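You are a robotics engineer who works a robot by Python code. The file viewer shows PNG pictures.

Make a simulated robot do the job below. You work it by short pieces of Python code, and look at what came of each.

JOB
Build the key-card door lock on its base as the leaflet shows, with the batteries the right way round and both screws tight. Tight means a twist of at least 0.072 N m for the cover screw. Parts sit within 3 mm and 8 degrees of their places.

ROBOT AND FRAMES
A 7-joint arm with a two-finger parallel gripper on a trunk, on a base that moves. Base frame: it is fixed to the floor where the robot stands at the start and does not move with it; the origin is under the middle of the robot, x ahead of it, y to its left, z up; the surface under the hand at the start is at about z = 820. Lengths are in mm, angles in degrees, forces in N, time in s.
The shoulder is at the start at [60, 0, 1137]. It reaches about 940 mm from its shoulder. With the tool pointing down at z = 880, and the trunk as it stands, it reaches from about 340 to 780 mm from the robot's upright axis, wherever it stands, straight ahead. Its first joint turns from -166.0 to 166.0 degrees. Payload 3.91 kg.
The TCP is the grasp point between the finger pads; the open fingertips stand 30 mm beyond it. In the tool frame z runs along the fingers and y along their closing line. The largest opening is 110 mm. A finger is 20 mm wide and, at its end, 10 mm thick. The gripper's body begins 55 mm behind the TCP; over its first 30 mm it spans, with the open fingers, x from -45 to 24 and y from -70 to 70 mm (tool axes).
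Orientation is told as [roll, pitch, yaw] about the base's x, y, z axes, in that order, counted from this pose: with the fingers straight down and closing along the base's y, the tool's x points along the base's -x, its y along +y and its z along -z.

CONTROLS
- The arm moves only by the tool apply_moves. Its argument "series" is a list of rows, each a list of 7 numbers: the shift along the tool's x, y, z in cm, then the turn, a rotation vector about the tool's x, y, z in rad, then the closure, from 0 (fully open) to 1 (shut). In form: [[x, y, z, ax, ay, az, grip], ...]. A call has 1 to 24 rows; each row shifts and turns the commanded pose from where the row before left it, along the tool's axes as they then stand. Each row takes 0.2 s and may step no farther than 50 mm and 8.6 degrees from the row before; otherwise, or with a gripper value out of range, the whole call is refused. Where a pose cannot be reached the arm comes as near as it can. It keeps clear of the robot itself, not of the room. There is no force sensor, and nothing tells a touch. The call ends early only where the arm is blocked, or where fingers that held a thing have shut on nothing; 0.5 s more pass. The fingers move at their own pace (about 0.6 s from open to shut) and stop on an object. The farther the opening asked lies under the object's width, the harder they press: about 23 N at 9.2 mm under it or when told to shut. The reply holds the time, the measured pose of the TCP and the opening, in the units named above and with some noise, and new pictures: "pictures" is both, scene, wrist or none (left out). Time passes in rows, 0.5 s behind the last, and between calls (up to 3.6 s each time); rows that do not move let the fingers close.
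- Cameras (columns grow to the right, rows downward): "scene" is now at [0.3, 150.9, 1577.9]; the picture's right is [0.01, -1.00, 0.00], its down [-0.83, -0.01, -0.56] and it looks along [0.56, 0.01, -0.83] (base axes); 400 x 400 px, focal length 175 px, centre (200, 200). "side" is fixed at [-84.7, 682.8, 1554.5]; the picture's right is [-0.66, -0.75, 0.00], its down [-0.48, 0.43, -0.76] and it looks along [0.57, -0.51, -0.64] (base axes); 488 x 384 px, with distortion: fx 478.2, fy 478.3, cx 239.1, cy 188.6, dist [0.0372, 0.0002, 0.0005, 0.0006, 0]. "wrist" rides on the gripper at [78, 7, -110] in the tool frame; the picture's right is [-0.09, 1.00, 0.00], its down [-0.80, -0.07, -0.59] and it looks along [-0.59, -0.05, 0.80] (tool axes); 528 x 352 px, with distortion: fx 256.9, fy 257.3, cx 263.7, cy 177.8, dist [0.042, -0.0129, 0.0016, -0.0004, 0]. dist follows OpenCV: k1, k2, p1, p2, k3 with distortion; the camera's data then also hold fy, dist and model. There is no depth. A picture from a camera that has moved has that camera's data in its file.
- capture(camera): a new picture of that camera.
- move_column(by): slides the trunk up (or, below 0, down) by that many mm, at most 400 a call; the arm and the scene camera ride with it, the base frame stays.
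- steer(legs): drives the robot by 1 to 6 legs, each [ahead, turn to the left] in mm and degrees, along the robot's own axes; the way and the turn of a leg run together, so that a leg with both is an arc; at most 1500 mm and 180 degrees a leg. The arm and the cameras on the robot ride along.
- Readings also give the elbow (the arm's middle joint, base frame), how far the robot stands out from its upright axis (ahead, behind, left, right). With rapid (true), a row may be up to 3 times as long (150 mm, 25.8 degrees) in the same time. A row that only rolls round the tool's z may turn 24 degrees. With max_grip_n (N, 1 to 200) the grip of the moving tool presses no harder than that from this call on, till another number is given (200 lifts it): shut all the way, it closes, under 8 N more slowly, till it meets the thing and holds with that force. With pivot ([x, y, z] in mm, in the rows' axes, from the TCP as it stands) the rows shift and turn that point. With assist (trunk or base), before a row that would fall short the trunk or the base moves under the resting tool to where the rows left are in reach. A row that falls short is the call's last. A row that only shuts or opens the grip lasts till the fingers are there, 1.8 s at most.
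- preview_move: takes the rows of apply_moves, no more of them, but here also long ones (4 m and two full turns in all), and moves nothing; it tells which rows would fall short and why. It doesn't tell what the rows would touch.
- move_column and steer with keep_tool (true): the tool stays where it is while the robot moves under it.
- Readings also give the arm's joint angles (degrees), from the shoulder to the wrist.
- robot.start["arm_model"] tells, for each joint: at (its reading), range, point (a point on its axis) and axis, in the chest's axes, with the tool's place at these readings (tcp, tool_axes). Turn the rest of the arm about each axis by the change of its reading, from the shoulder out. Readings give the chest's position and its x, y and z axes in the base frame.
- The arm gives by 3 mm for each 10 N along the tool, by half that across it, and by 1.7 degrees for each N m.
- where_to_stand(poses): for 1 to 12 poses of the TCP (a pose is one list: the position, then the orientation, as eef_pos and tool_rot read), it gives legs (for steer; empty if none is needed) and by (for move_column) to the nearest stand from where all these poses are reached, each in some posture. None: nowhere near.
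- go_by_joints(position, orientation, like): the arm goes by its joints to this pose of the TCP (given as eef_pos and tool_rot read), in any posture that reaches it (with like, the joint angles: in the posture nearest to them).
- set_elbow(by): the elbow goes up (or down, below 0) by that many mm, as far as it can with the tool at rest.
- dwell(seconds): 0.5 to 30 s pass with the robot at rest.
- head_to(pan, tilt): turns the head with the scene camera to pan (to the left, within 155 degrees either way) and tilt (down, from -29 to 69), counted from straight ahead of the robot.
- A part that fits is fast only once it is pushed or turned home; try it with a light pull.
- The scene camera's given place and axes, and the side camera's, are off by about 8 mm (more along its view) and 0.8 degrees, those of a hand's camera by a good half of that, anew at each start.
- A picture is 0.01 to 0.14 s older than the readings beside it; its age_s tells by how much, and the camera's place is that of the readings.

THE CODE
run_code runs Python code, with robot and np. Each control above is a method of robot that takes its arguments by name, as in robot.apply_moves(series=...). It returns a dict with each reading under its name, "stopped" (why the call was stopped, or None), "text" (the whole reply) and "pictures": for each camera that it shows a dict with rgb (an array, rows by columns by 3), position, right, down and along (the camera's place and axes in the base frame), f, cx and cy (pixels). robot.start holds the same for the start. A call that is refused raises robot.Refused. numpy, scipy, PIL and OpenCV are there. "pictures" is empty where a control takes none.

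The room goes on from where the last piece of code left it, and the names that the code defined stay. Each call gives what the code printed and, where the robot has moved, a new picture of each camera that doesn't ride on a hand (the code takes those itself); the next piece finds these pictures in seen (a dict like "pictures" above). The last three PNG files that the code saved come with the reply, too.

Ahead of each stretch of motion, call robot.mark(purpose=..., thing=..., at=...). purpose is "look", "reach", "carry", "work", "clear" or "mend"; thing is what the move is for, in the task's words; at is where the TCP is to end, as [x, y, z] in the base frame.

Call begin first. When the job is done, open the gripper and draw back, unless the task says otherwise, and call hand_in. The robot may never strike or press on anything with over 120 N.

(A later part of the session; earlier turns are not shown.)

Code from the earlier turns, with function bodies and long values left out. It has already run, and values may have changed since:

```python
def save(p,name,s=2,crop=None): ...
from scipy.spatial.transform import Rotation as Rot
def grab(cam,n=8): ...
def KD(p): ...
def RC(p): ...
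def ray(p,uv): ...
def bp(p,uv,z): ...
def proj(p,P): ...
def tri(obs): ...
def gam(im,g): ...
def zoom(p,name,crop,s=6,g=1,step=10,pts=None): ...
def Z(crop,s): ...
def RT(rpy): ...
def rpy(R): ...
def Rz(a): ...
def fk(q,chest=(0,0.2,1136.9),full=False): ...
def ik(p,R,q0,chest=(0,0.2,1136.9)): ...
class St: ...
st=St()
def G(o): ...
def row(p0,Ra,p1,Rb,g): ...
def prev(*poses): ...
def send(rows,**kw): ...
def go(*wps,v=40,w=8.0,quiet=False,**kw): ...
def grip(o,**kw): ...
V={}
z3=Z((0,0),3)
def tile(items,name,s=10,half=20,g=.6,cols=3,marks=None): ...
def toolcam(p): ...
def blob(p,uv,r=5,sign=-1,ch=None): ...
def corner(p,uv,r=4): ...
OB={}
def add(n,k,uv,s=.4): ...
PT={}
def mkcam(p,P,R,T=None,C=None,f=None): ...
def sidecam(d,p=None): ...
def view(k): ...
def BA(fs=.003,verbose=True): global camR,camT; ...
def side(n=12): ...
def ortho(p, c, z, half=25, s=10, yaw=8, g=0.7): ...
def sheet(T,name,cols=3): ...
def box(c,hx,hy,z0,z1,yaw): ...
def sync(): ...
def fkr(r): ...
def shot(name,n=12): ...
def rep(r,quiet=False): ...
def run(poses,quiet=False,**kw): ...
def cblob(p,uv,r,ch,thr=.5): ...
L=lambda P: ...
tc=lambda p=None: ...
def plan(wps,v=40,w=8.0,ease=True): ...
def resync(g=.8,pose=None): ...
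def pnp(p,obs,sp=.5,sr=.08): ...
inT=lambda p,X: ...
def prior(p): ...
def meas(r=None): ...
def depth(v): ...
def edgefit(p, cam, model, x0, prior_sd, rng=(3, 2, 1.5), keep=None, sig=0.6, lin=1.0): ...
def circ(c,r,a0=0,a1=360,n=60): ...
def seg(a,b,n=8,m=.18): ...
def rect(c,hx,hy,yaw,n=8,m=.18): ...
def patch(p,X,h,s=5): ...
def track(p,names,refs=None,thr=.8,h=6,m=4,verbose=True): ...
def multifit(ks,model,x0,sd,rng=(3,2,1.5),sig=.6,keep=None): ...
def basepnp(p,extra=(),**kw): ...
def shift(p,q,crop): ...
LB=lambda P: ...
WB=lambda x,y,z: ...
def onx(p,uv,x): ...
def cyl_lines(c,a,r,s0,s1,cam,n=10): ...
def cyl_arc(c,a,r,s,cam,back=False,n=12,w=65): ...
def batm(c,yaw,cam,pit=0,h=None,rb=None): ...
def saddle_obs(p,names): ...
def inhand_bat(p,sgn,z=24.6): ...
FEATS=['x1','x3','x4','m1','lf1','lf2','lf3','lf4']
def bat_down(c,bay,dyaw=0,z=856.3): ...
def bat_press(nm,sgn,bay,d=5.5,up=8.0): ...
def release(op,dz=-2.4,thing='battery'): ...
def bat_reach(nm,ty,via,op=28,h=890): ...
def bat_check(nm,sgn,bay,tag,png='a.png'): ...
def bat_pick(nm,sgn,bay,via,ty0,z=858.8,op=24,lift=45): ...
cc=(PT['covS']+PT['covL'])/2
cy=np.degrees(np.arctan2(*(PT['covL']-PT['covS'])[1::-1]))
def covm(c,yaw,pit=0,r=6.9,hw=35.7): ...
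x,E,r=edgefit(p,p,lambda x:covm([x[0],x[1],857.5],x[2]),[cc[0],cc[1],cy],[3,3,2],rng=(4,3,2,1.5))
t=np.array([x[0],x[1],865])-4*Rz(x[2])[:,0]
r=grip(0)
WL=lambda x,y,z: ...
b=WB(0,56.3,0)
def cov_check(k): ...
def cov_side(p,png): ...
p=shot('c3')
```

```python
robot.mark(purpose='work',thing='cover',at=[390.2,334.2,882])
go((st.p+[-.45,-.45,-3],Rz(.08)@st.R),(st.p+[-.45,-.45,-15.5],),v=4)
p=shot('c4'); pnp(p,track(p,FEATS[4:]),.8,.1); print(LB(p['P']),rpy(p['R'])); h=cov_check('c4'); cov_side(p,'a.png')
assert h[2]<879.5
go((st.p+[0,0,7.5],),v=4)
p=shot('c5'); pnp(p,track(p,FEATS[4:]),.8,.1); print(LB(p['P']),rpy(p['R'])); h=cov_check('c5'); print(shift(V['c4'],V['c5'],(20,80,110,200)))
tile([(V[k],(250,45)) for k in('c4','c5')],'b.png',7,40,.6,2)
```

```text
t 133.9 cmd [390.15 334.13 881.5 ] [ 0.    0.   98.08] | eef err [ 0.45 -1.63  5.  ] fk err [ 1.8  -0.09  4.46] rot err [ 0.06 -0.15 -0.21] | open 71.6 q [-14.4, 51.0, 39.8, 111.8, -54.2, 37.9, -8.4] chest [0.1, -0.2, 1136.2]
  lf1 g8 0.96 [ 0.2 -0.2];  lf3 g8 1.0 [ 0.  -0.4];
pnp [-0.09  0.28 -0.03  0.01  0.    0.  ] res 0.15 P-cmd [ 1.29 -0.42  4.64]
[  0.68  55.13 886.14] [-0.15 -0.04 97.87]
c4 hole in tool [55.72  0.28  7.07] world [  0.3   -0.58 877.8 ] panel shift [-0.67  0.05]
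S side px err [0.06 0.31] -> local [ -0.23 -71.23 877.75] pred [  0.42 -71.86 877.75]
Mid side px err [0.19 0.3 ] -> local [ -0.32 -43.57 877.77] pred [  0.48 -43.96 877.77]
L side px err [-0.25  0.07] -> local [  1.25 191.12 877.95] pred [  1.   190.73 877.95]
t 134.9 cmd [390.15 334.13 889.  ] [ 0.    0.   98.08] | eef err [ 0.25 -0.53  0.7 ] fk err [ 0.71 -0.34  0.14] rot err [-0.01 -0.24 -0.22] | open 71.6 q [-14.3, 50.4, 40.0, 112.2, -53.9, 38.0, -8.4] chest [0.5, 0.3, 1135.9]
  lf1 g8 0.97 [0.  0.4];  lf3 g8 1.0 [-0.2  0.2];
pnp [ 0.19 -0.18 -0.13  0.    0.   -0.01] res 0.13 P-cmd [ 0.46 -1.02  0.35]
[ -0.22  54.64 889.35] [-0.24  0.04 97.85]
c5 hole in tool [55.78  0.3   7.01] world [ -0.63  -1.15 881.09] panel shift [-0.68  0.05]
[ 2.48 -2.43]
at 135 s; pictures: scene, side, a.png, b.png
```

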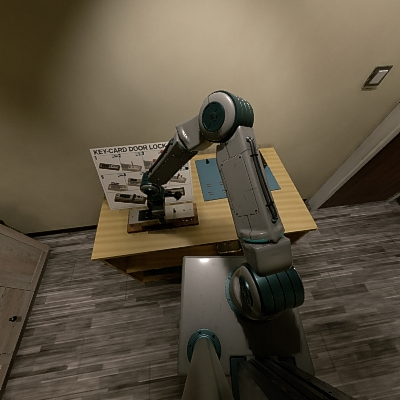

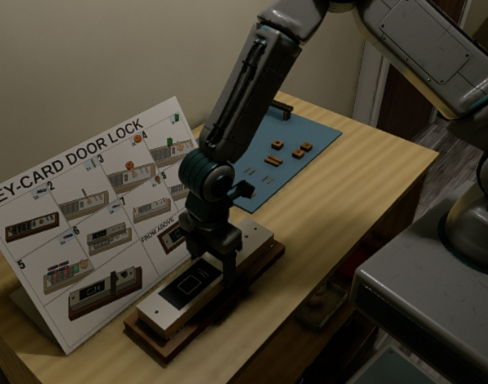

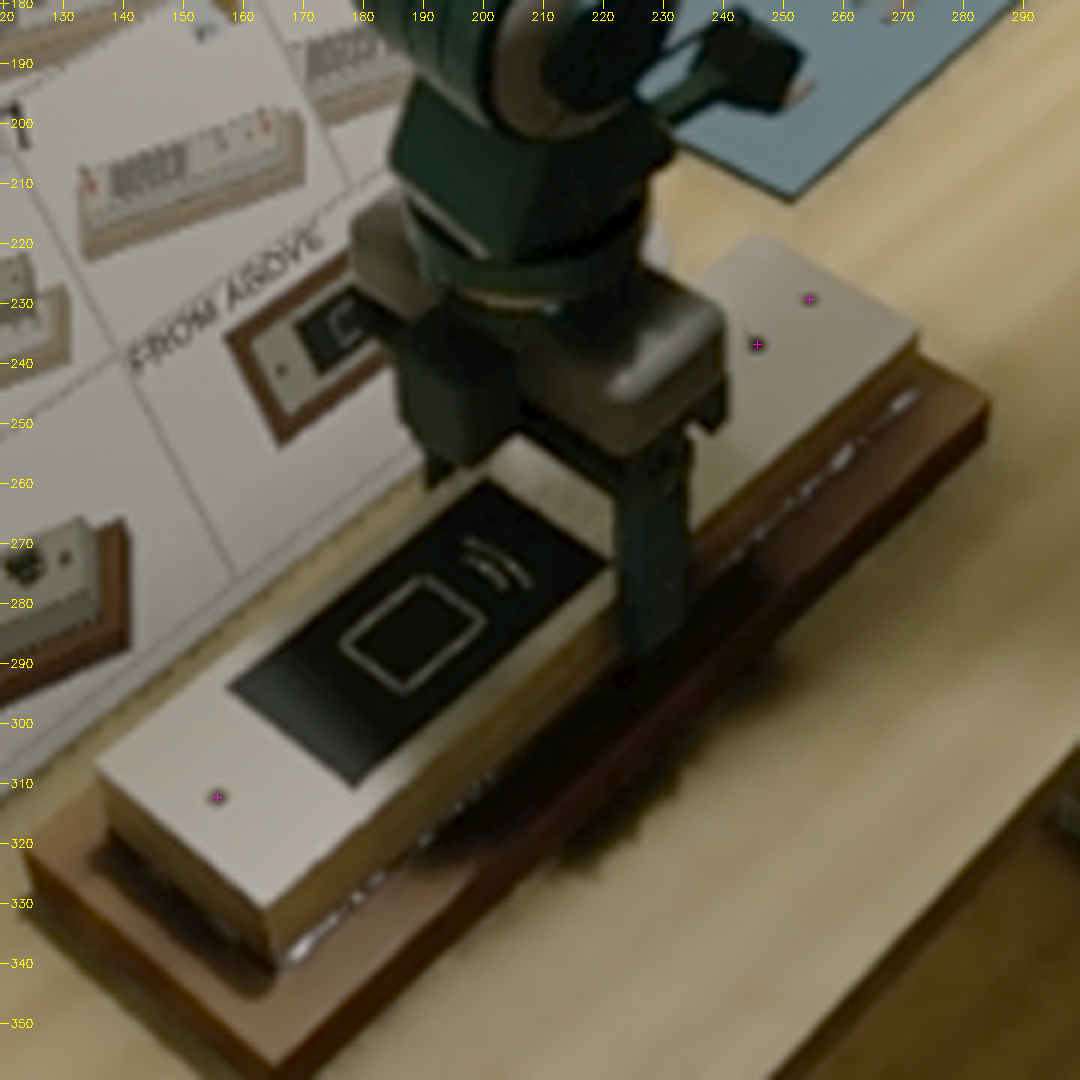

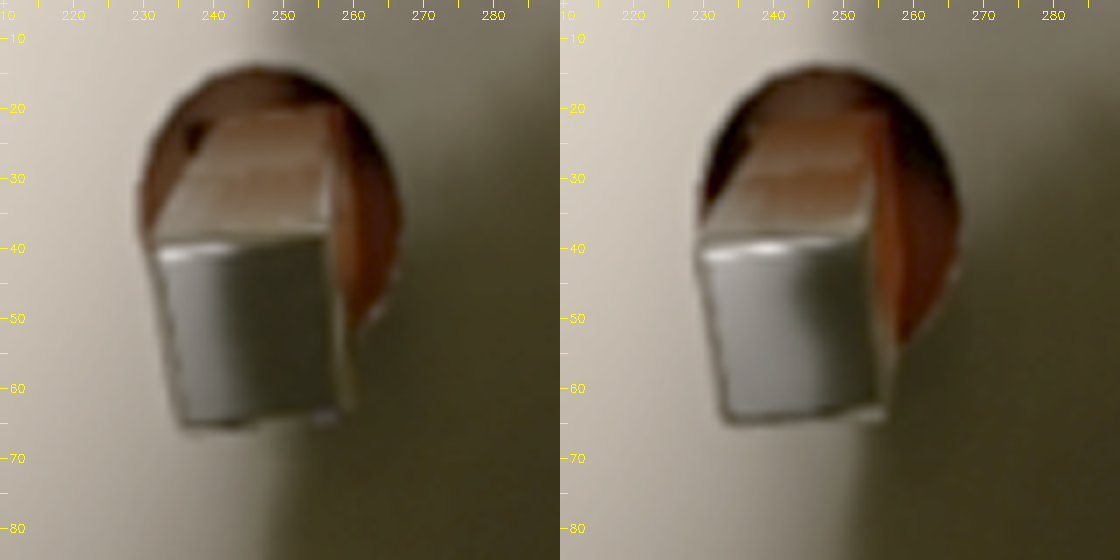

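```python
d=Rz(8)@[.45,.95,0]
go((st.p+d+[0,0,-.5],),(st.p+d+[0,0,-5.5],),v=3)
p=shot('c6'); pnp(p,track(p,FEATS[4:]),.8,.1); print(LB(p['P']),rpy(p['R'])); h=cov_check('c6'); cov_side(p,'a.png')
zoom(V['w6'],'b.png',(0,80,110,250),5,.5)
tile([(V[k],proj(V[k],PT[n])) for k,n in(('w3','scrR'),('g0','scrL'),('w2','scrL'),('w2','scrR'),('B1a','scrR'),('B1b','scrR'))],'c.png',10,24,.6,3)
```

```text
t 135.8 cmd [390.46 335.13 883.5 ] [ 0.    0.   98.08] | eef err [0.64 0.17 2.9 ] fk err [ 1.94 -0.72  1.91] rot err [-0.01 -0.12 -0.3 ] | open 71.6 q [-14.5, 51.0, 39.7, 111.7, -54.0, 38.0, -8.4] chest [0.5, 0.3, 1136.0]
  lf1 g8 0.96 [-0.2 -0.4];  lf3 g8 1.0 [-0.4 -0.8];
pnp [ 0.1   0.36  0.2   0.01 -0.    0.  ] res 0.31 P-cmd [ 1.66 -0.23  2.63]
[  1.52  56.21 886.13] [-0.12  0.01 97.79]
c6 hole in tool [55.71  0.29  7.08] world [  1.04   0.5  877.84] panel shift [-0.65  0.07]
S side px err [0.16 0.22] -> local [  0.43 -70.48 877.86] pred [  1.06 -70.79 877.86]
Mid side px err [0.06 0.19] -> local [  0.76 -42.55 877.85] pred [  1.17 -42.89 877.85]
L side px err [-0.12  0.16] -> local [  1.98 192.18 877.8 ] pred [  2.05 191.81 877.8 ]
at 136 s; pictures: scene, side, a.png, b.png, c.png
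```

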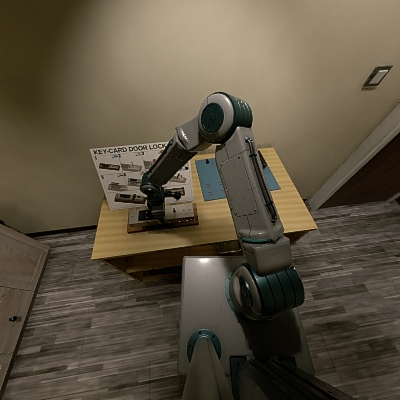

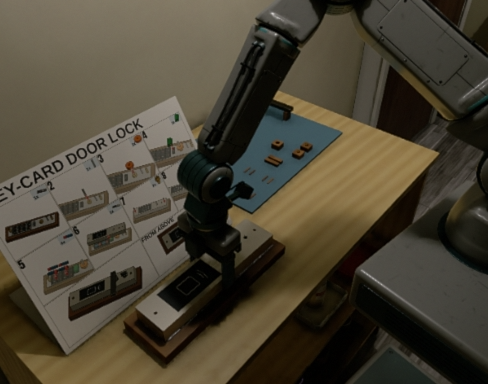

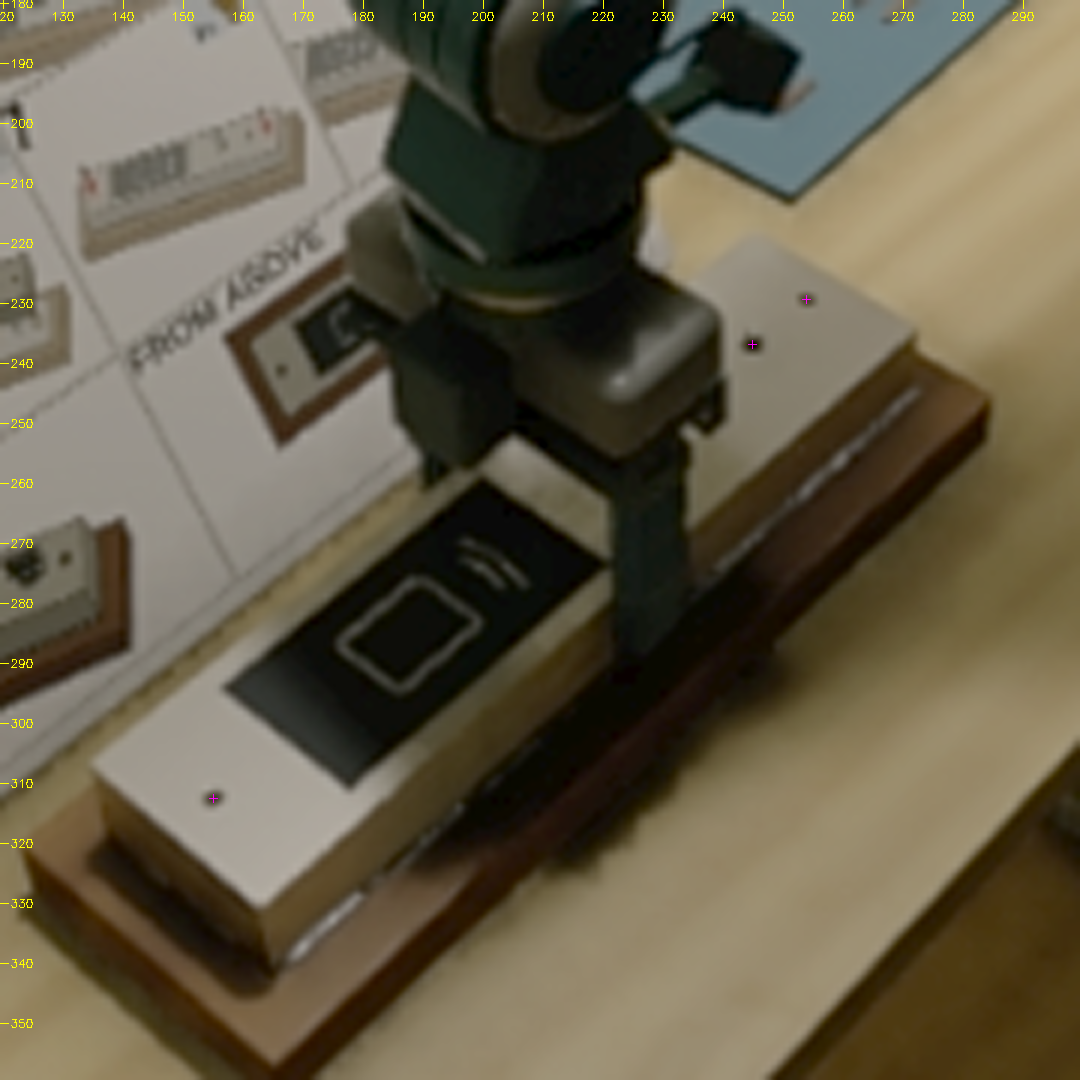

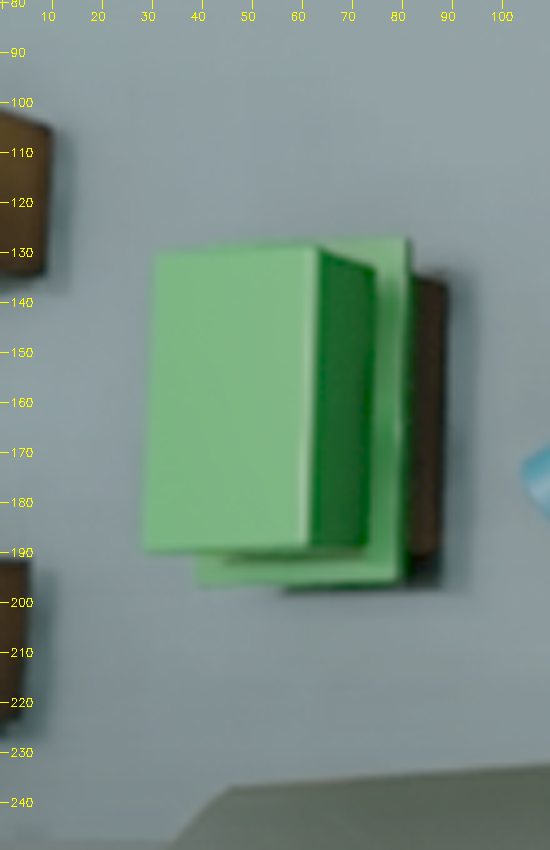

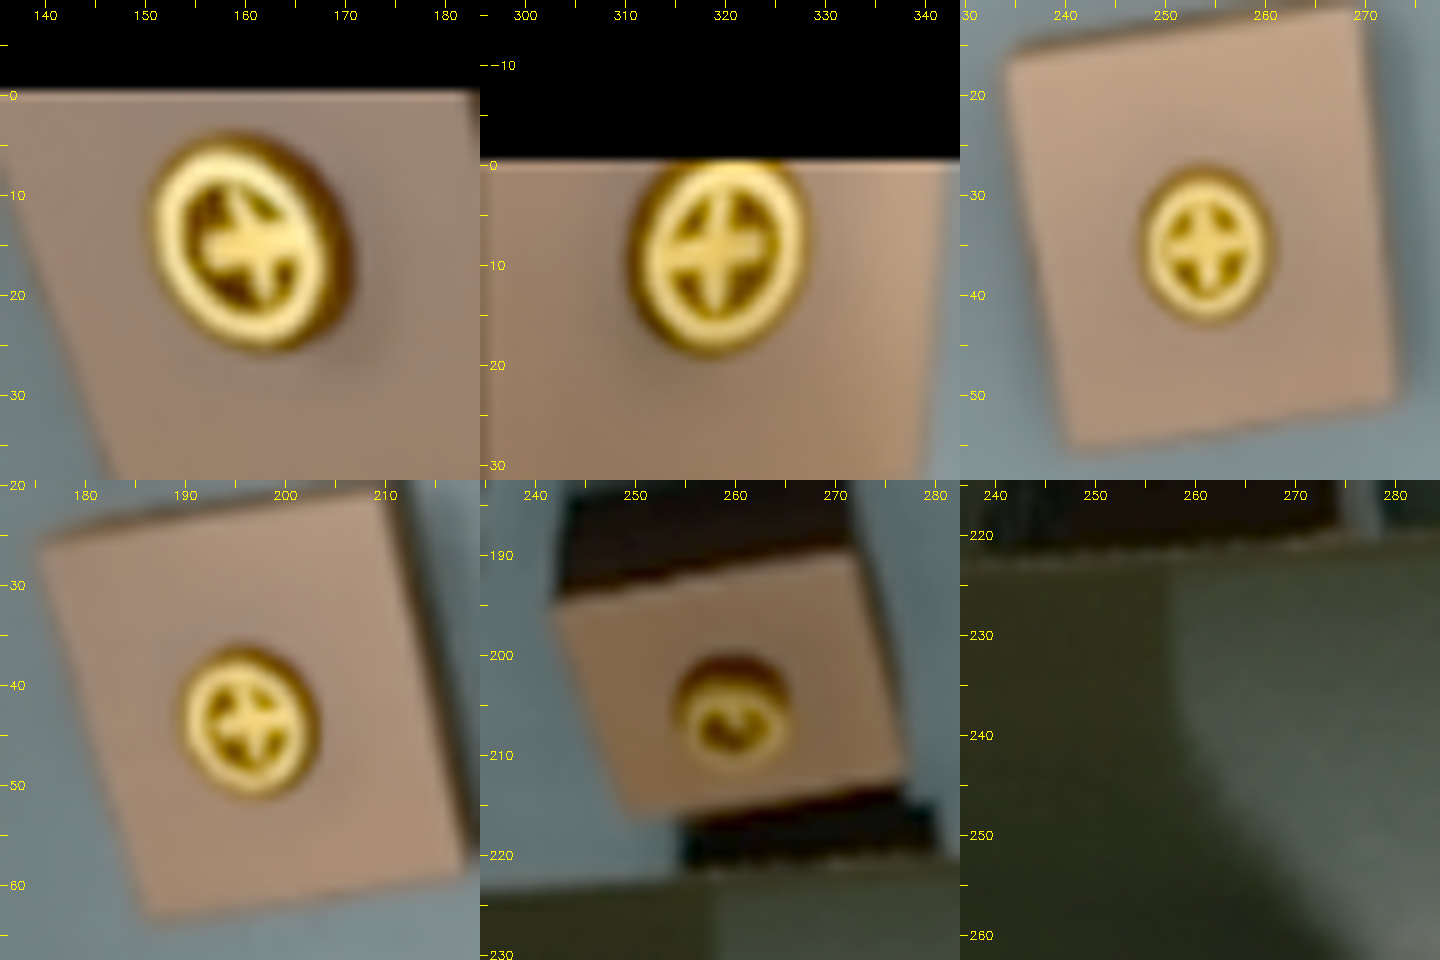

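```python
d=Rz(8)@[-1.0,-.65,1.5]
go((st.p+d,Rz(.12)@st.R),v=1)
p=shot('c7'); pnp(p,track(p,FEATS[4:]),.8,.1); print(LB(p['P']),rpy(p['R'])); h=cov_check('c7'); cov_side(p,'a.png')
tile([(V[k],(250,45)) for k in('c4','c6','c7')],'a.png',6,40,.6,3)
```

```text
t 136.5 cmd [389.56 334.35 885.  ] [ 0.   0.  98.2] | eef err [ 0.34 -0.65  1.3 ] fk err [ 0.64 -0.78  0.29] rot err [ 0.02 -0.06  0.  ] | open 71.6 q [-14.4, 50.9, 39.8, 112.1, -54.1, 37.8, -8.6] chest [0.4, 0.3, 1135.9]
  lf1 g8 0.96 [-0.8 -0.4];  lf3 g8 1.0 [-0.8 -0.6];
pnp [ 0.41  0.12  0.4   0.01 -0.01 -0.  ] res 0.17 P-cmd [ 0.9  -0.59  1.46]
[ -0.28  55.31 886.46] [-0.08 -0.02 98.2 ]
c7 hole in tool [55.69  0.23  7.08] world [ -0.3   -0.38 878.14] panel shift [-0.63  0.03]
S side px err [-0.17  0.36] -> local [ -0.2  -70.64 878.11] pred [  0.18 -71.68 878.11]
Mid side px err [-0.32  0.25] -> local [  0.12 -42.81 878.12] pred [  0.08 -43.78 878.12]
L side px err [-0.45  0.29] -> local [ -0.58 191.82 878.21] pred [ -0.74 190.92 878.21]
at 137 s; pictures: scene, side, a.png
```

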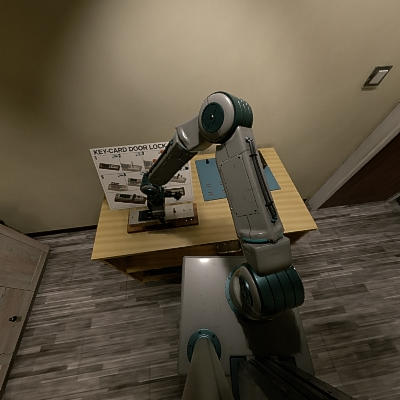

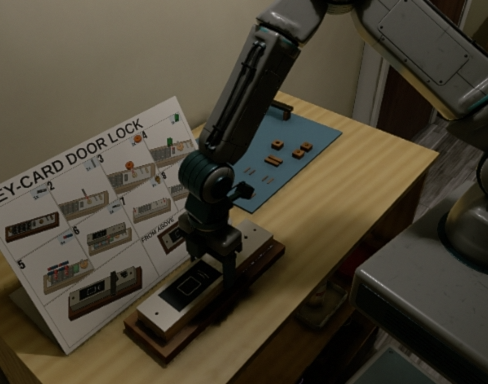

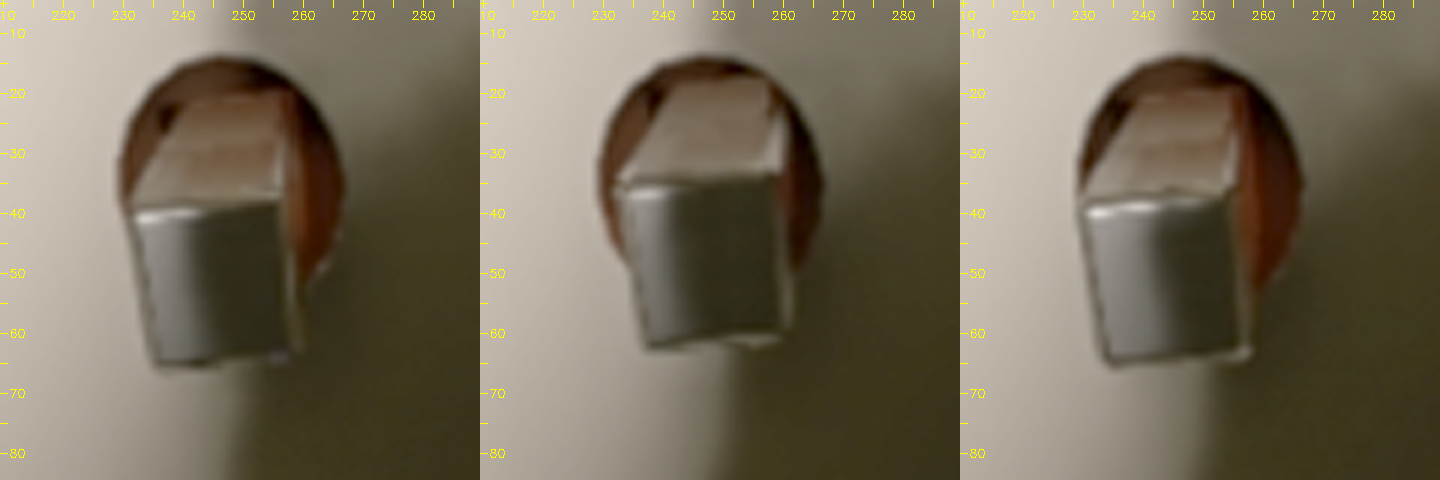

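```python
for k in('B4g','B1g'):
    pnp(V[k],track(V[k],FEATS[4:] if k=='B4g' else FEATS),.8,.1)
sheet([ortho(view(k),WB(0.6,191.3,0),874,12,20,g=.4) for k in('B4g','B1g','S')]+[ortho(view('S'),PT['postR'],874,12,20,g=.4)],'b.png',2)
for n,X in(('R',PT['postR']),('L',WB(.6,191.3,874))): print(n,LB([*edgefit(view('S'),view('S'),lambda x:[circ([x[0],x[1],874],6.5)],X[:2],[2,2],rng=(1.5,1,1))[0],874]))
d=Rz(8)@[.45,.15,0]
go((st.p+d,Rz(-.27)@st.R),v=1)
p=shot('c8'); pnp(p,track(p,FEATS[4:]),.8,.1); print(LB(p['P']),rpy(p['R'])); h=cov_check('c8'); cov_side(p,'a.png')
```

```text
lf1 g8 0.98 [ 0.6 -0.2];  lf3 g8 1.0 [ 0.6 -1. ];  lf4 b0 0.98 [1. 0.];
pnp [-0.58  0.36 -0.02 -0.    0.02  0.03] res 0.7 P-cmd [-1.93 -0.91 -0.15]
  x3 B1c 0.99 [ 0.6 -0.8];  x4 B1c 0.99 [ 0.4 -0.6];  m1 B1c 0.99 [ 0.6 -0.6];  lf2 B1c 0.99 [ 0.4 -1. ];  lf4 B1c 0.99 [ 0.4 -1.4];
pnp [-0.63  0.66  0.22  0.03 -0.01  0.07] res 0.67 P-cmd [2.67 0.76 0.54]
R [ -3.58 -73.74 874.  ]
L [  0.95 191.62 874.  ]
t 137.0 cmd [389.99 334.56 885.  ] [ 0.    0.   97.93] | eef err [-0.19 -0.96  1.3 ] fk err [ 0.55 -1.04  0.66] rot err [ 0.06 -0.16  0.09] | open 71.6 q [-14.5, 50.8, 39.7, 112.1, -54.1, 37.8, -8.4] chest [0.5, 0.2, 1135.9]
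  lf1 g8 0.96 [-0.2 -0.4];  lf3 g8 1.0 [-0.2 -0.6];
pnp [-0.    0.26  0.22  0.01 -0.    0.01] res 0.17 P-cmd [ 0.35 -0.85  1.09]
[ -0.4   55.28 886.09] [-0.17 -0.04 98.03]
c8 hole in tool [55.73  0.24  7.06] world [ -0.59  -0.44 877.75] panel shift [-0.64  0.03]
S side px err [-0.01  0.09] -> local [ -0.45 -71.48 877.7 ] pred [ -0.31 -71.71 877.7 ]
Mid side px err [-0.18  0.12] -> local [ -0.26 -43.31 877.72] pred [ -0.33 -43.81 877.72]
L side px err [-0.21  0.23] -> local [ -0.49 191.44 877.89] pred [ -0.45 190.89 877.89]
at 137 s; pictures: scene, side, b.png, a.png
```

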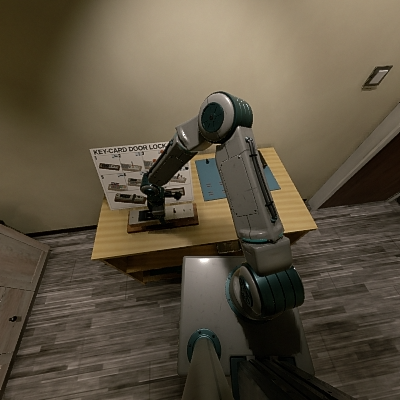

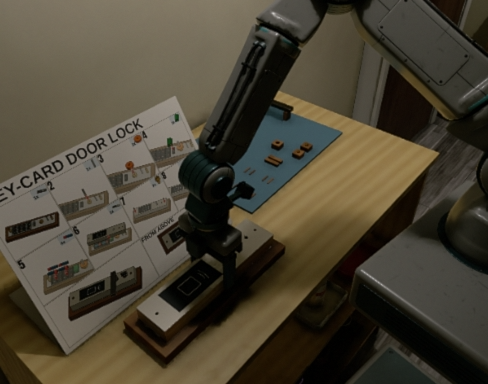

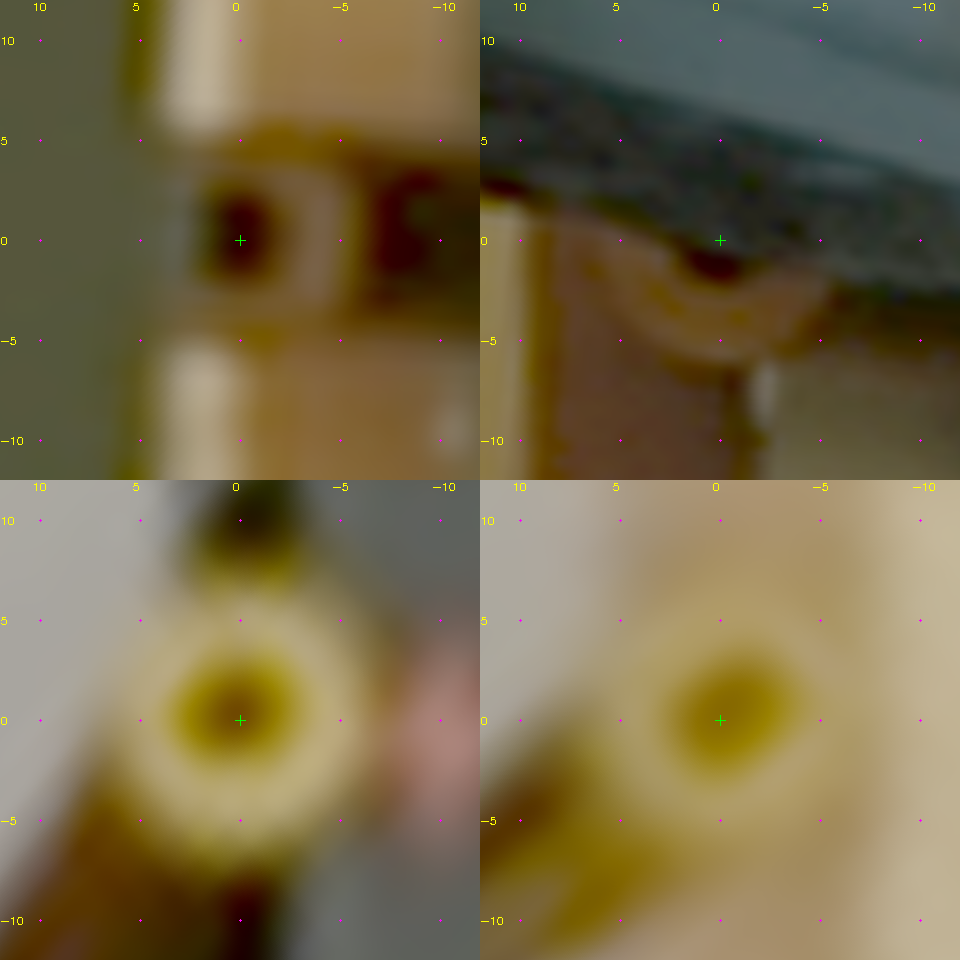

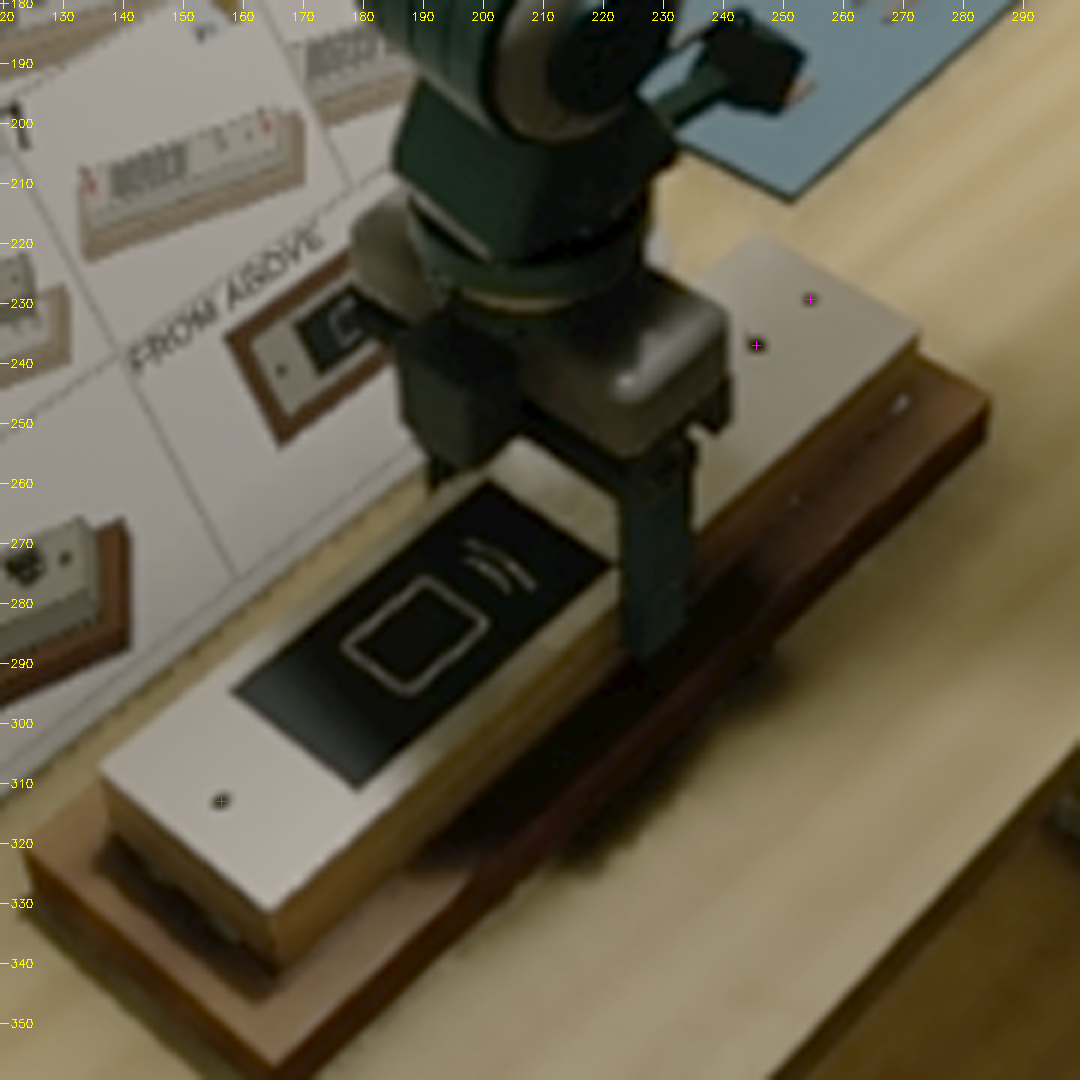

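```python
d=Rz(8)@[.8,.3,0]
go((st.p+d,Rz(-.14)@st.R),v=1)
p=shot('c9'); pnp(p,track(p,FEATS[4:]),.8,.1); print(LB(p['P']),rpy(p['R'])); h=cov_check('c9'); cov_side(p,'a.png')
import os; os.remove('a.png')
```

```text
t 137.4 cmd [390.74 334.97 885.  ] [ 0.    0.   97.79] | eef err [ 0.76 -1.07  1.5 ] fk err [ 1.02 -1.67  0.19] rot err [-0.05 -0.06 -0.09] | open 71.6 q [-14.5, 50.9, 39.6, 111.9, -54.0, 37.9, -8.3] chest [0.4, 0.3, 1135.9]
  lf1 g8 0.96 [-0.2 -0.6];  lf3 g8 1.0 [-0.4 -1. ];
pnp [ 0.05  0.5   0.25  0.01 -0.01  0.01] res 0.32 P-cmd [ 0.77 -1.    1.12]
[  0.79  55.37 886.12] [-0.06  0.05 97.71]
c9 hole in tool [55.7   0.22  7.09] world [  0.29  -0.33 877.87] panel shift [-0.62  0.07]
S side px err [0.15 0.27] -> local [ -0.55 -71.22 877.92] pred [  0.15 -71.64 877.92]
Mid side px err [0.05 0.3 ] -> local [ -0.3  -43.14 877.9 ] pred [  0.29 -43.74 877.9 ]
L side px err [-0.04  0.09] -> local [  1.42 191.15 877.71] pred [  1.49 190.96 877.71]
at 137 s; pictures: scene, side
```

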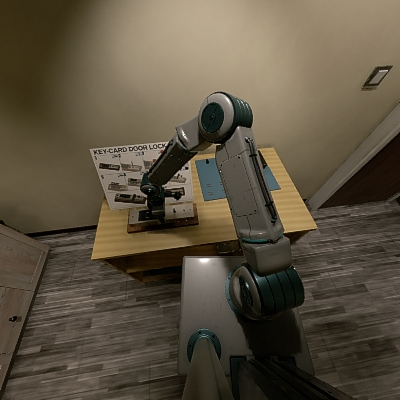

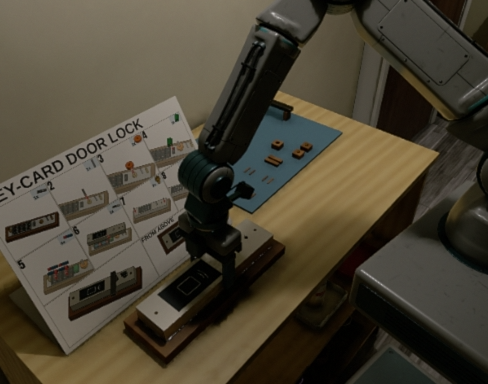

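```python
robot.mark(purpose='clear',thing='cover',at=[391,335,950])
run([(st.p+[0,0,.6],st.R,G(86))],quiet=True); run([(st.p,st.R,G(86))]+plan([(st.p+[0,0,65],)],v=28),quiet=True)
shot('c10')
s=PT['scrL']; robot.mark(purpose='reach',thing='cover screw',at=[float(s[0]),float(s[1]),870.5])
go(([440,180,962],[0,0,116],18),([s[0]-8,s[1]+18,915],[0,0,143],18),([s[0],s[1],888],[0,0,145],18,18),v=42)
p=shot('s0',16); save(gam(p['rgb'],.6),'a.png',3); save(gam(V['c10']['rgb'],.6),'b.png',2)
```

```text
t 143.2 cmd [568.67 -94.13 888.  ] [  0.   0. 145.] | eef err [1.13 0.23 2.4 ] fk err [ 0.32 -1.85  1.23] rot err [-0.01 -0.07 -0.02] | open 17.7 q [45.8, 60.1, 50.3, 101.8, -60.8, 49.8, -110.9] chest [-0.4, -0.7, 1136.9]
at 143 s; pictures: scene, side, a.png, b.png
```

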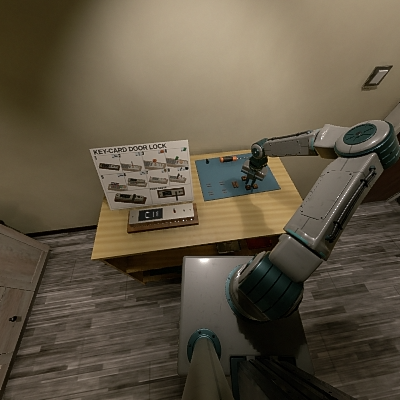

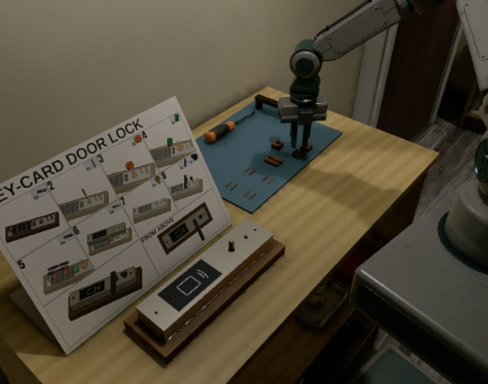

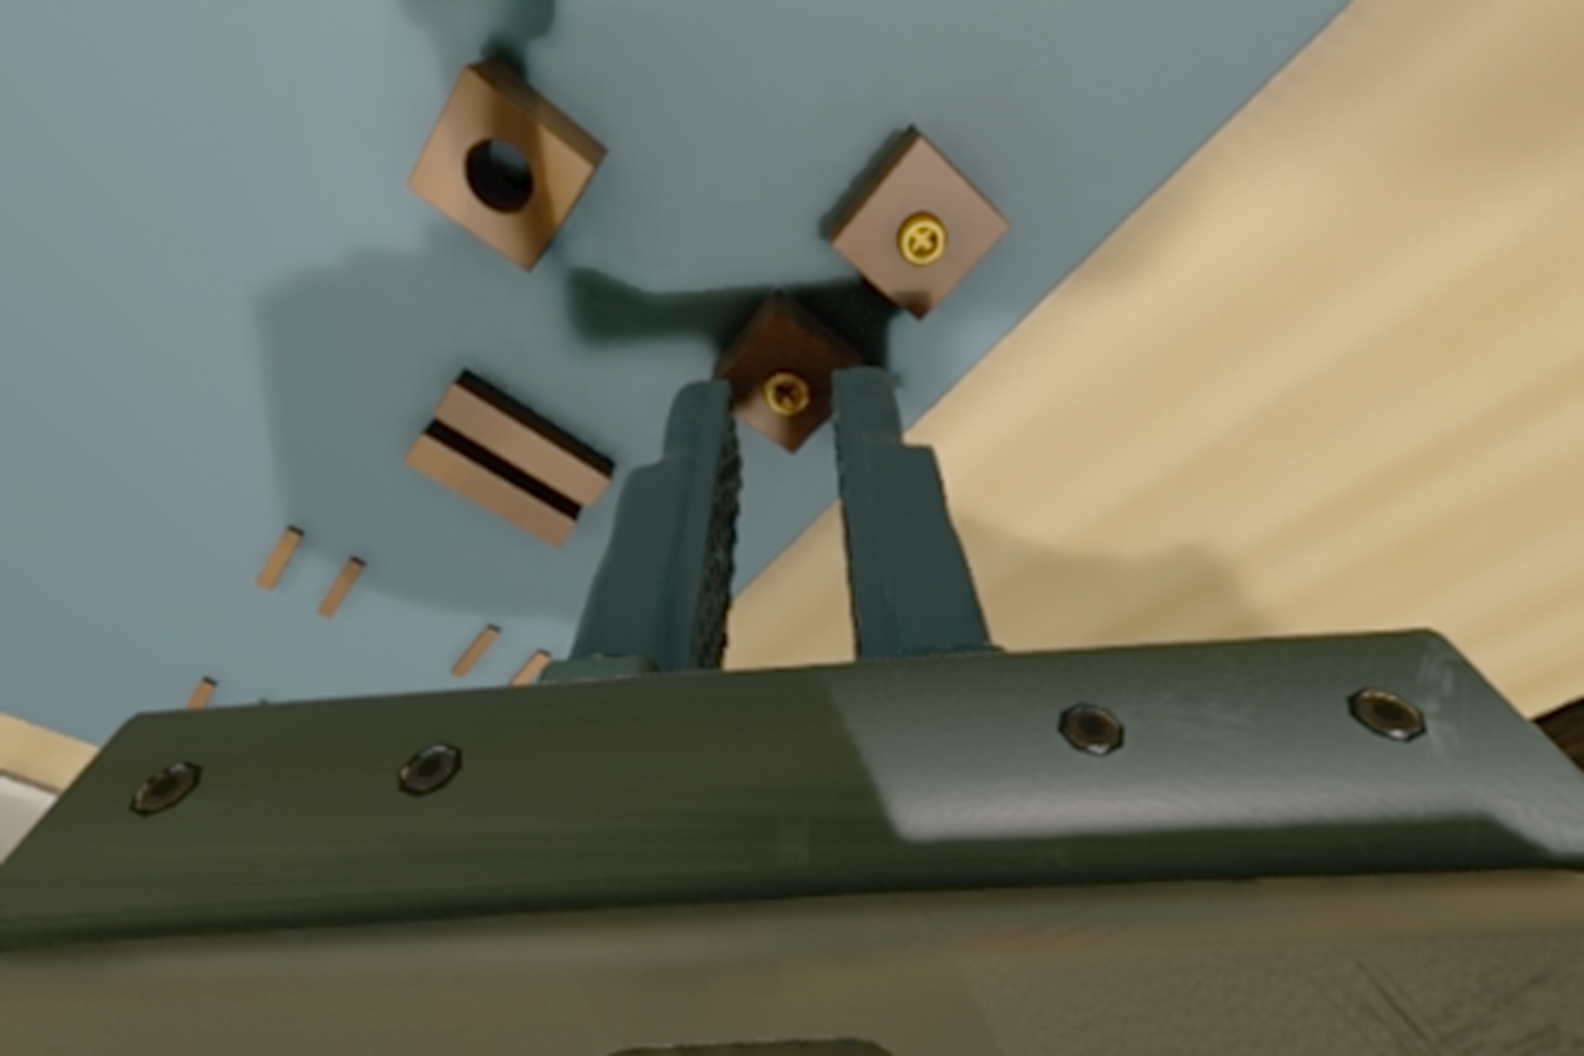

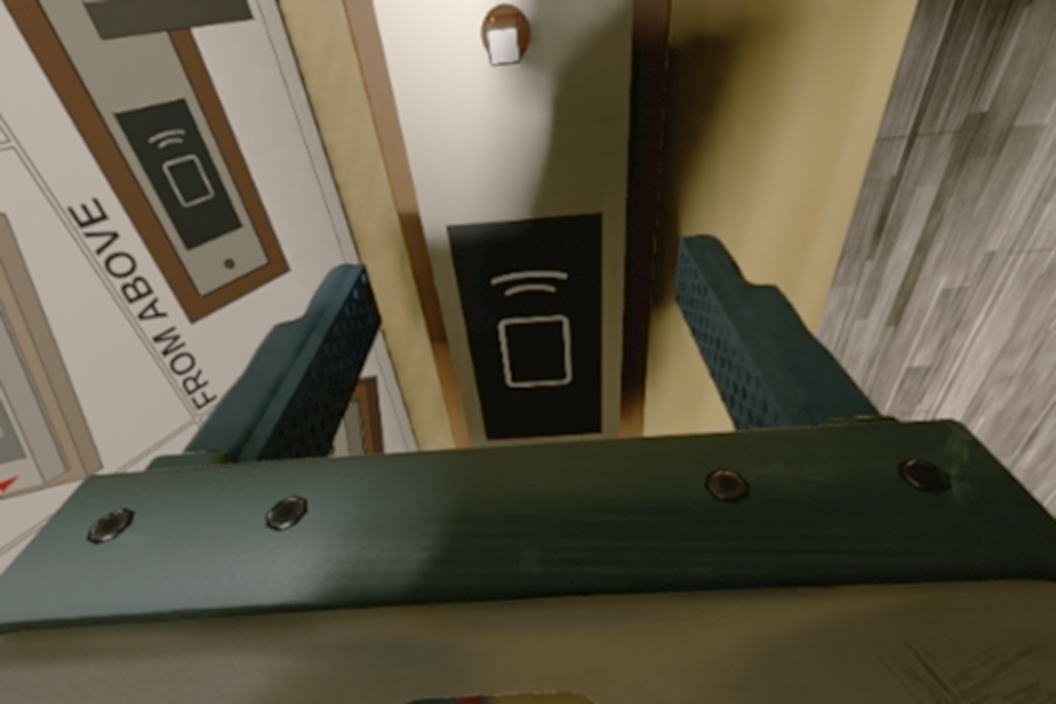

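```python
p=V['s0']
for n,uv in {'scrL':z3(787,394),'scrR':z3(923,242),'r4':z3(279,561),'r3':z3(341,590),'r2':z3(475,653),'bR1':z3(919,134)}.items(): add(n,'s0',uv,.45)
add('scrR','w3',(159.3,15.2),.35); add('scrL','g0',(319.7,8.5),.35); add('scrL','w2',(254,35),.35); add('scrR','w2',(196,44),.35)
add('bR2','s0',z3(831,243),.5); add('bR2','w3',z3(579,113),.5); add('bR2','w2',z3(655,178),.5)
add('spB','s0',z3(499,176),.35); add('spB','g0',z3(583,65),.35); add('spB','d0',z3(1450,115),.4); add('spB','w5',z3(123,334),.4)
BA(verbose=['scrL','scrR','bR1','bR2','bL1','bL2','spB','hub']); O=np.array([*PT['hub'][:2],0])
p=V['s0']; print(inT(p,PT['scrL']))
sheet([ortho(V[k],PT[n],PT[n][2],9,25,g=.6) for k,n in(('s0','scrL'),('s0','scrR'),('w3','scrR'))],'a.png')
```

```text
rms 0.5027450883019835 camT [  71.14    7.13 -101.61] x [ 1.02  0.37 10.44  0.44 -0.25 -0.04 -0.07 -0.42  0.84 -0.37] sd [0.14 0.26 0.39 0.06 0.04 0.03 0.14 0.13 0.11 0.37]
B1c [ 0.31  0.12  0.16  0.01 -0.03  0.01] [1.85 1.37 0.13]
S [-3.38 -0.14 -4.73 -0.31 -0.04  0.15]
b0 [-0.04 -0.08  0.54 -0.03  0.05 -0.08] [-1.31  0.83 -0.05]
b1 [ 0.09 -0.14  0.52  0.01 -0.04 -0.05] [0.21 0.33 0.15]
b8 [-0.14  0.17 -0.01 -0.03  0.02  0.02] [0.02 0.42 0.19]
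d0 [-0.16 -0.27 -0.02 -0.01 -0.    0.01] [-0.02 -1.2   0.27]
d3 [ 0.25 -0.38 -0.55 -0.02 -0.    0.01] [ 0.62  0.93 -0.5 ]
d4 [-0.43  0.06 -0.58 -0.    0.01 -0.01] [0.21 0.25 1.26]
d8 [-0.2  -0.03 -0.12 -0.    0.01  0.01] [ 0.74 -0.1   0.69]
g0 [-0.19 -0.27  0.3   0.01  0.02  0.01] [ 0.62 -1.59  2.15]
g8 [-0.31 -0.14 -0.06 -0.01  0.04 -0.  ] [ 0.54  2.07 -2.98]
s0 [ 0.26 -0.01  0.01 -0.   -0.02 -0.06] [ 0.84 -1.15  1.51]
w0 [-0.02  0.08  0.09  0.06  0.01  0.  ] [ 0.31 -0.3   0.34]
w1 [-0.    0.18  0.07  0.04 -0.01  0.04] [ 0.45 -0.32 -0.08]
w2 [ 0.18  0.39 -0.08  0.04 -0.02  0.02] [ 0.22  0.6  -0.08]
w3 [-0.09  0.33 -0.13  0.   -0.01 -0.02] [-0.2   1.07  0.42]
w5 [ 0.12 -0.13  0.08 -0.03 -0.04  0.  ] [-0.03 -0.42  0.28]
w6 [ 0.35  0.12 -0.25  0.01 -0.03  0.01] [ 1.94 -0.85  0.58]
scrR [ 575.72 -133.52  845.57] sd [0.19 0.2  0.57] res 0.65
scrL [568.44 -94.26 844.41] sd [0.2  0.2  0.58] res 0.5
bR1 [ 589.55 -143.17  841.11] sd [0.22 0.24 0.7 ] res 0.48
bL1 [ 581.99 -103.47  843.31] sd [0.43 0.31 1.9 ] res 0.36
bL2 [577.81 -80.46 841.46] sd [0.41 0.27 2.28] res 0.26
hub [398.38 278.99 859.09] sd [0.41 0.22 0.41] res 0.27
bR2 [ 585.11 -119.95  840.58] sd [0.23 0.24 0.78] res 0.26
spB [632.32 -82.65 843.66] sd [0.21 0.23 0.53] res 0.31
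[-1.52 -0.18 45.1 ]
at 143 s; pictures: a.png
```

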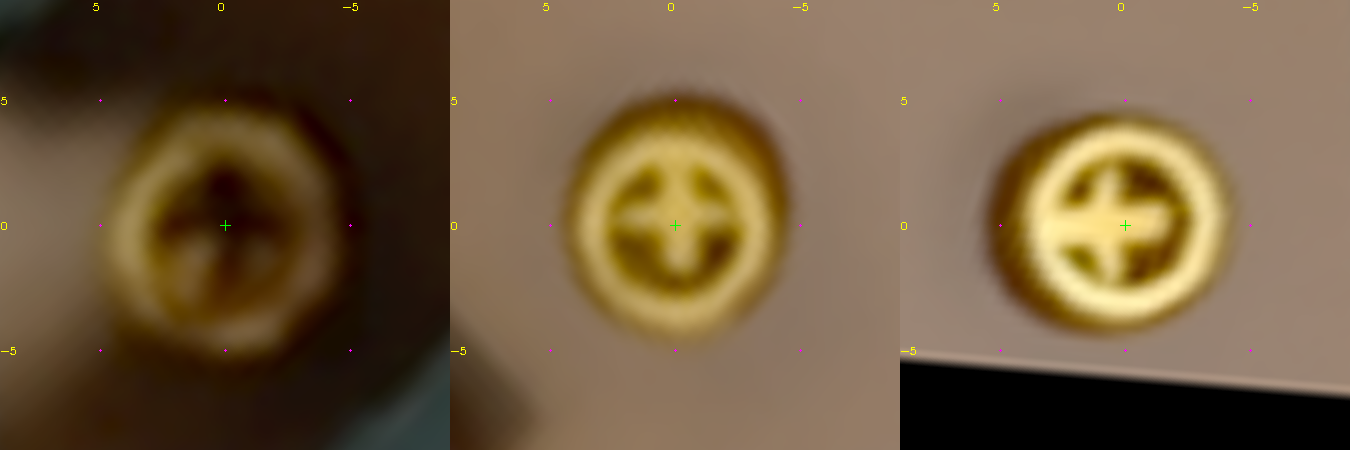

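```python
s=bp(p,z3(787,394),845.2); print(s)
resync(.9,(p['P'],p['R']))
go(([s[0],s[1],871.0],[0,0,145],16),v=9)
p=shot('s1'); pnp(p,track(p,['scrR','spB','bR1','r4','r3']),.8,.1); print(p['P'],inT(p,s))
tile([(p,(261,143),None,[proj(tc(),circ([0,0,p['P'][2]-845.2],4.4))])],'a.png',14,30,.45,1)
```

```text
[568.47 -94.68 845.2 ]
t 144.4 cmd [568.47 -94.68 871.  ] [  0.   0. 145.] | eef err [0.23 0.98 1.1 ] fk err [-0.73 -0.15  1.57] rot err [-0.02 -0.16 -0.05] | open 15.0 q [44.9, 61.4, 48.7, 101.8, -62.2, 48.1, -109.8] chest [-0.5, -0.7, 1137.0]
  scrR s0 0.97 [0.2 0. ];  spB s0 0.94 [ 0.  -0.2];  bR1 s0 0.99 [0.4 0.2];  r4 s0 0.99 [-0.4  1.8];  r3 g0 0.97 [0.  1.2];
pnp [-0.17  0.07 -0.2  -0.2  -0.01 -0.05] res 0.86 P-cmd [-0.36  0.47  0.88]
[568.11 -94.21 871.88] [ 0.44  0.14 26.69]
at 144 s; pictures: scene, side, a.png
```

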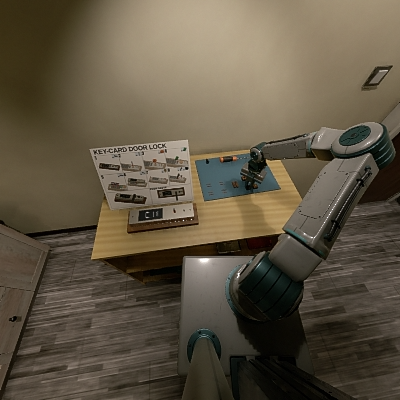

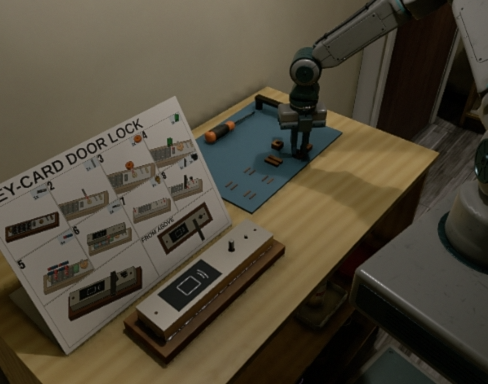

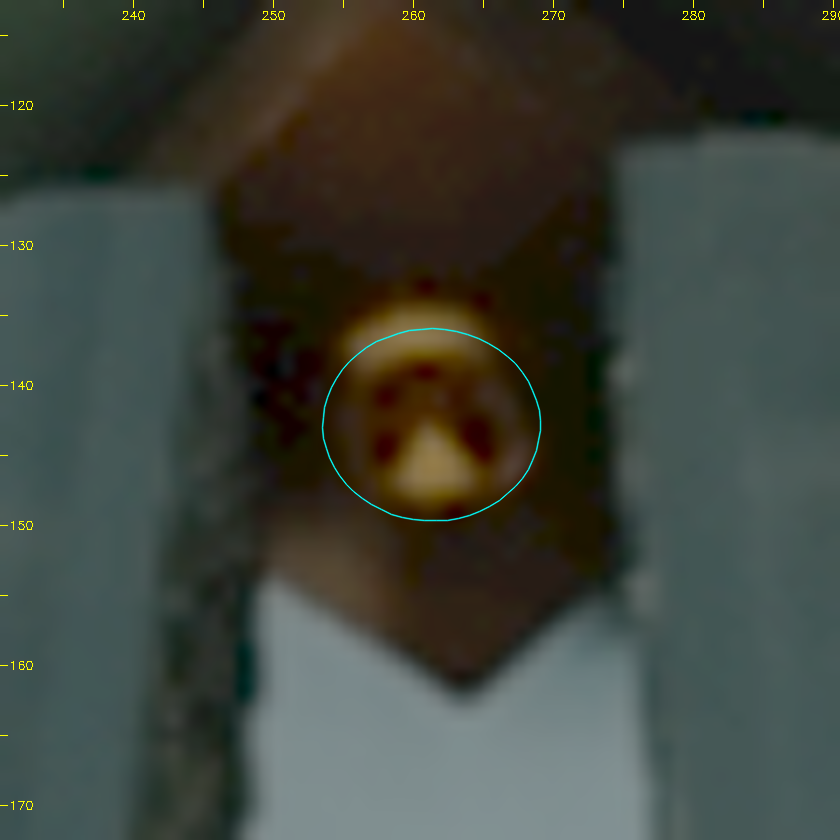

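```python
q=st.p+st.R@[.5,0,.9]
r=run([(q,st.R,st.g),(q,st.R,st.g),(q,st.R,1.)]); shot('s2'); assert 6.5<r['opening']<10
HL=WB(1.4,191.1,877.8); HR=WB(0,-71.4,877.8)
robot.mark(purpose='carry',thing='cover screw',at=[float(HL[0]),float(HL[1]),915.])
go((q+[0,0,35],None,None,16),([445,180,965],[0,0,190]),(HL+[4,-25,85],[0,0,232]),(HL+[0,0,56],[0,0,235],None,18),v=38)
p=shot('s3',16); save(gam(p['rgb'],.6),'a.png',3)
tile([(V[k],(261,135),None,[proj(tc(),circ([0,0,26],4.4))]) for k in('s2','s3')],'b.png',12,30,.45,2)
```

```text
t 145.4 cmd [568.88 -94.97 870.1 ] [  0.   0. 145.] | eef err [-0.28  1.07  2.  ] fk err [-1.21 -0.44  1.9 ] rot err [ 0.01  0.07 -0.06] | open 8.0 q [44.9, 61.6, 48.7, 101.5, -62.0, 48.4, -110.1] chest [-0.9, -0.5, 1136.9]
t 150.7 cmd [373.17 468.42 933.8 ] [   0.    0. -125.] | eef err [-0.67 -0.22 -1.2 ] fk err [-1.41 -1.42 -0.92] rot err [ 0.02 -0.26 -0.15] | open 8.0 q [-17.5, 67.8, 65.0, 92.0, -66.8, 66.2, -135.2] chest [-0.5, -0.5, 1136.8]
at 151 s; pictures: scene, side, a.png, b.png
```

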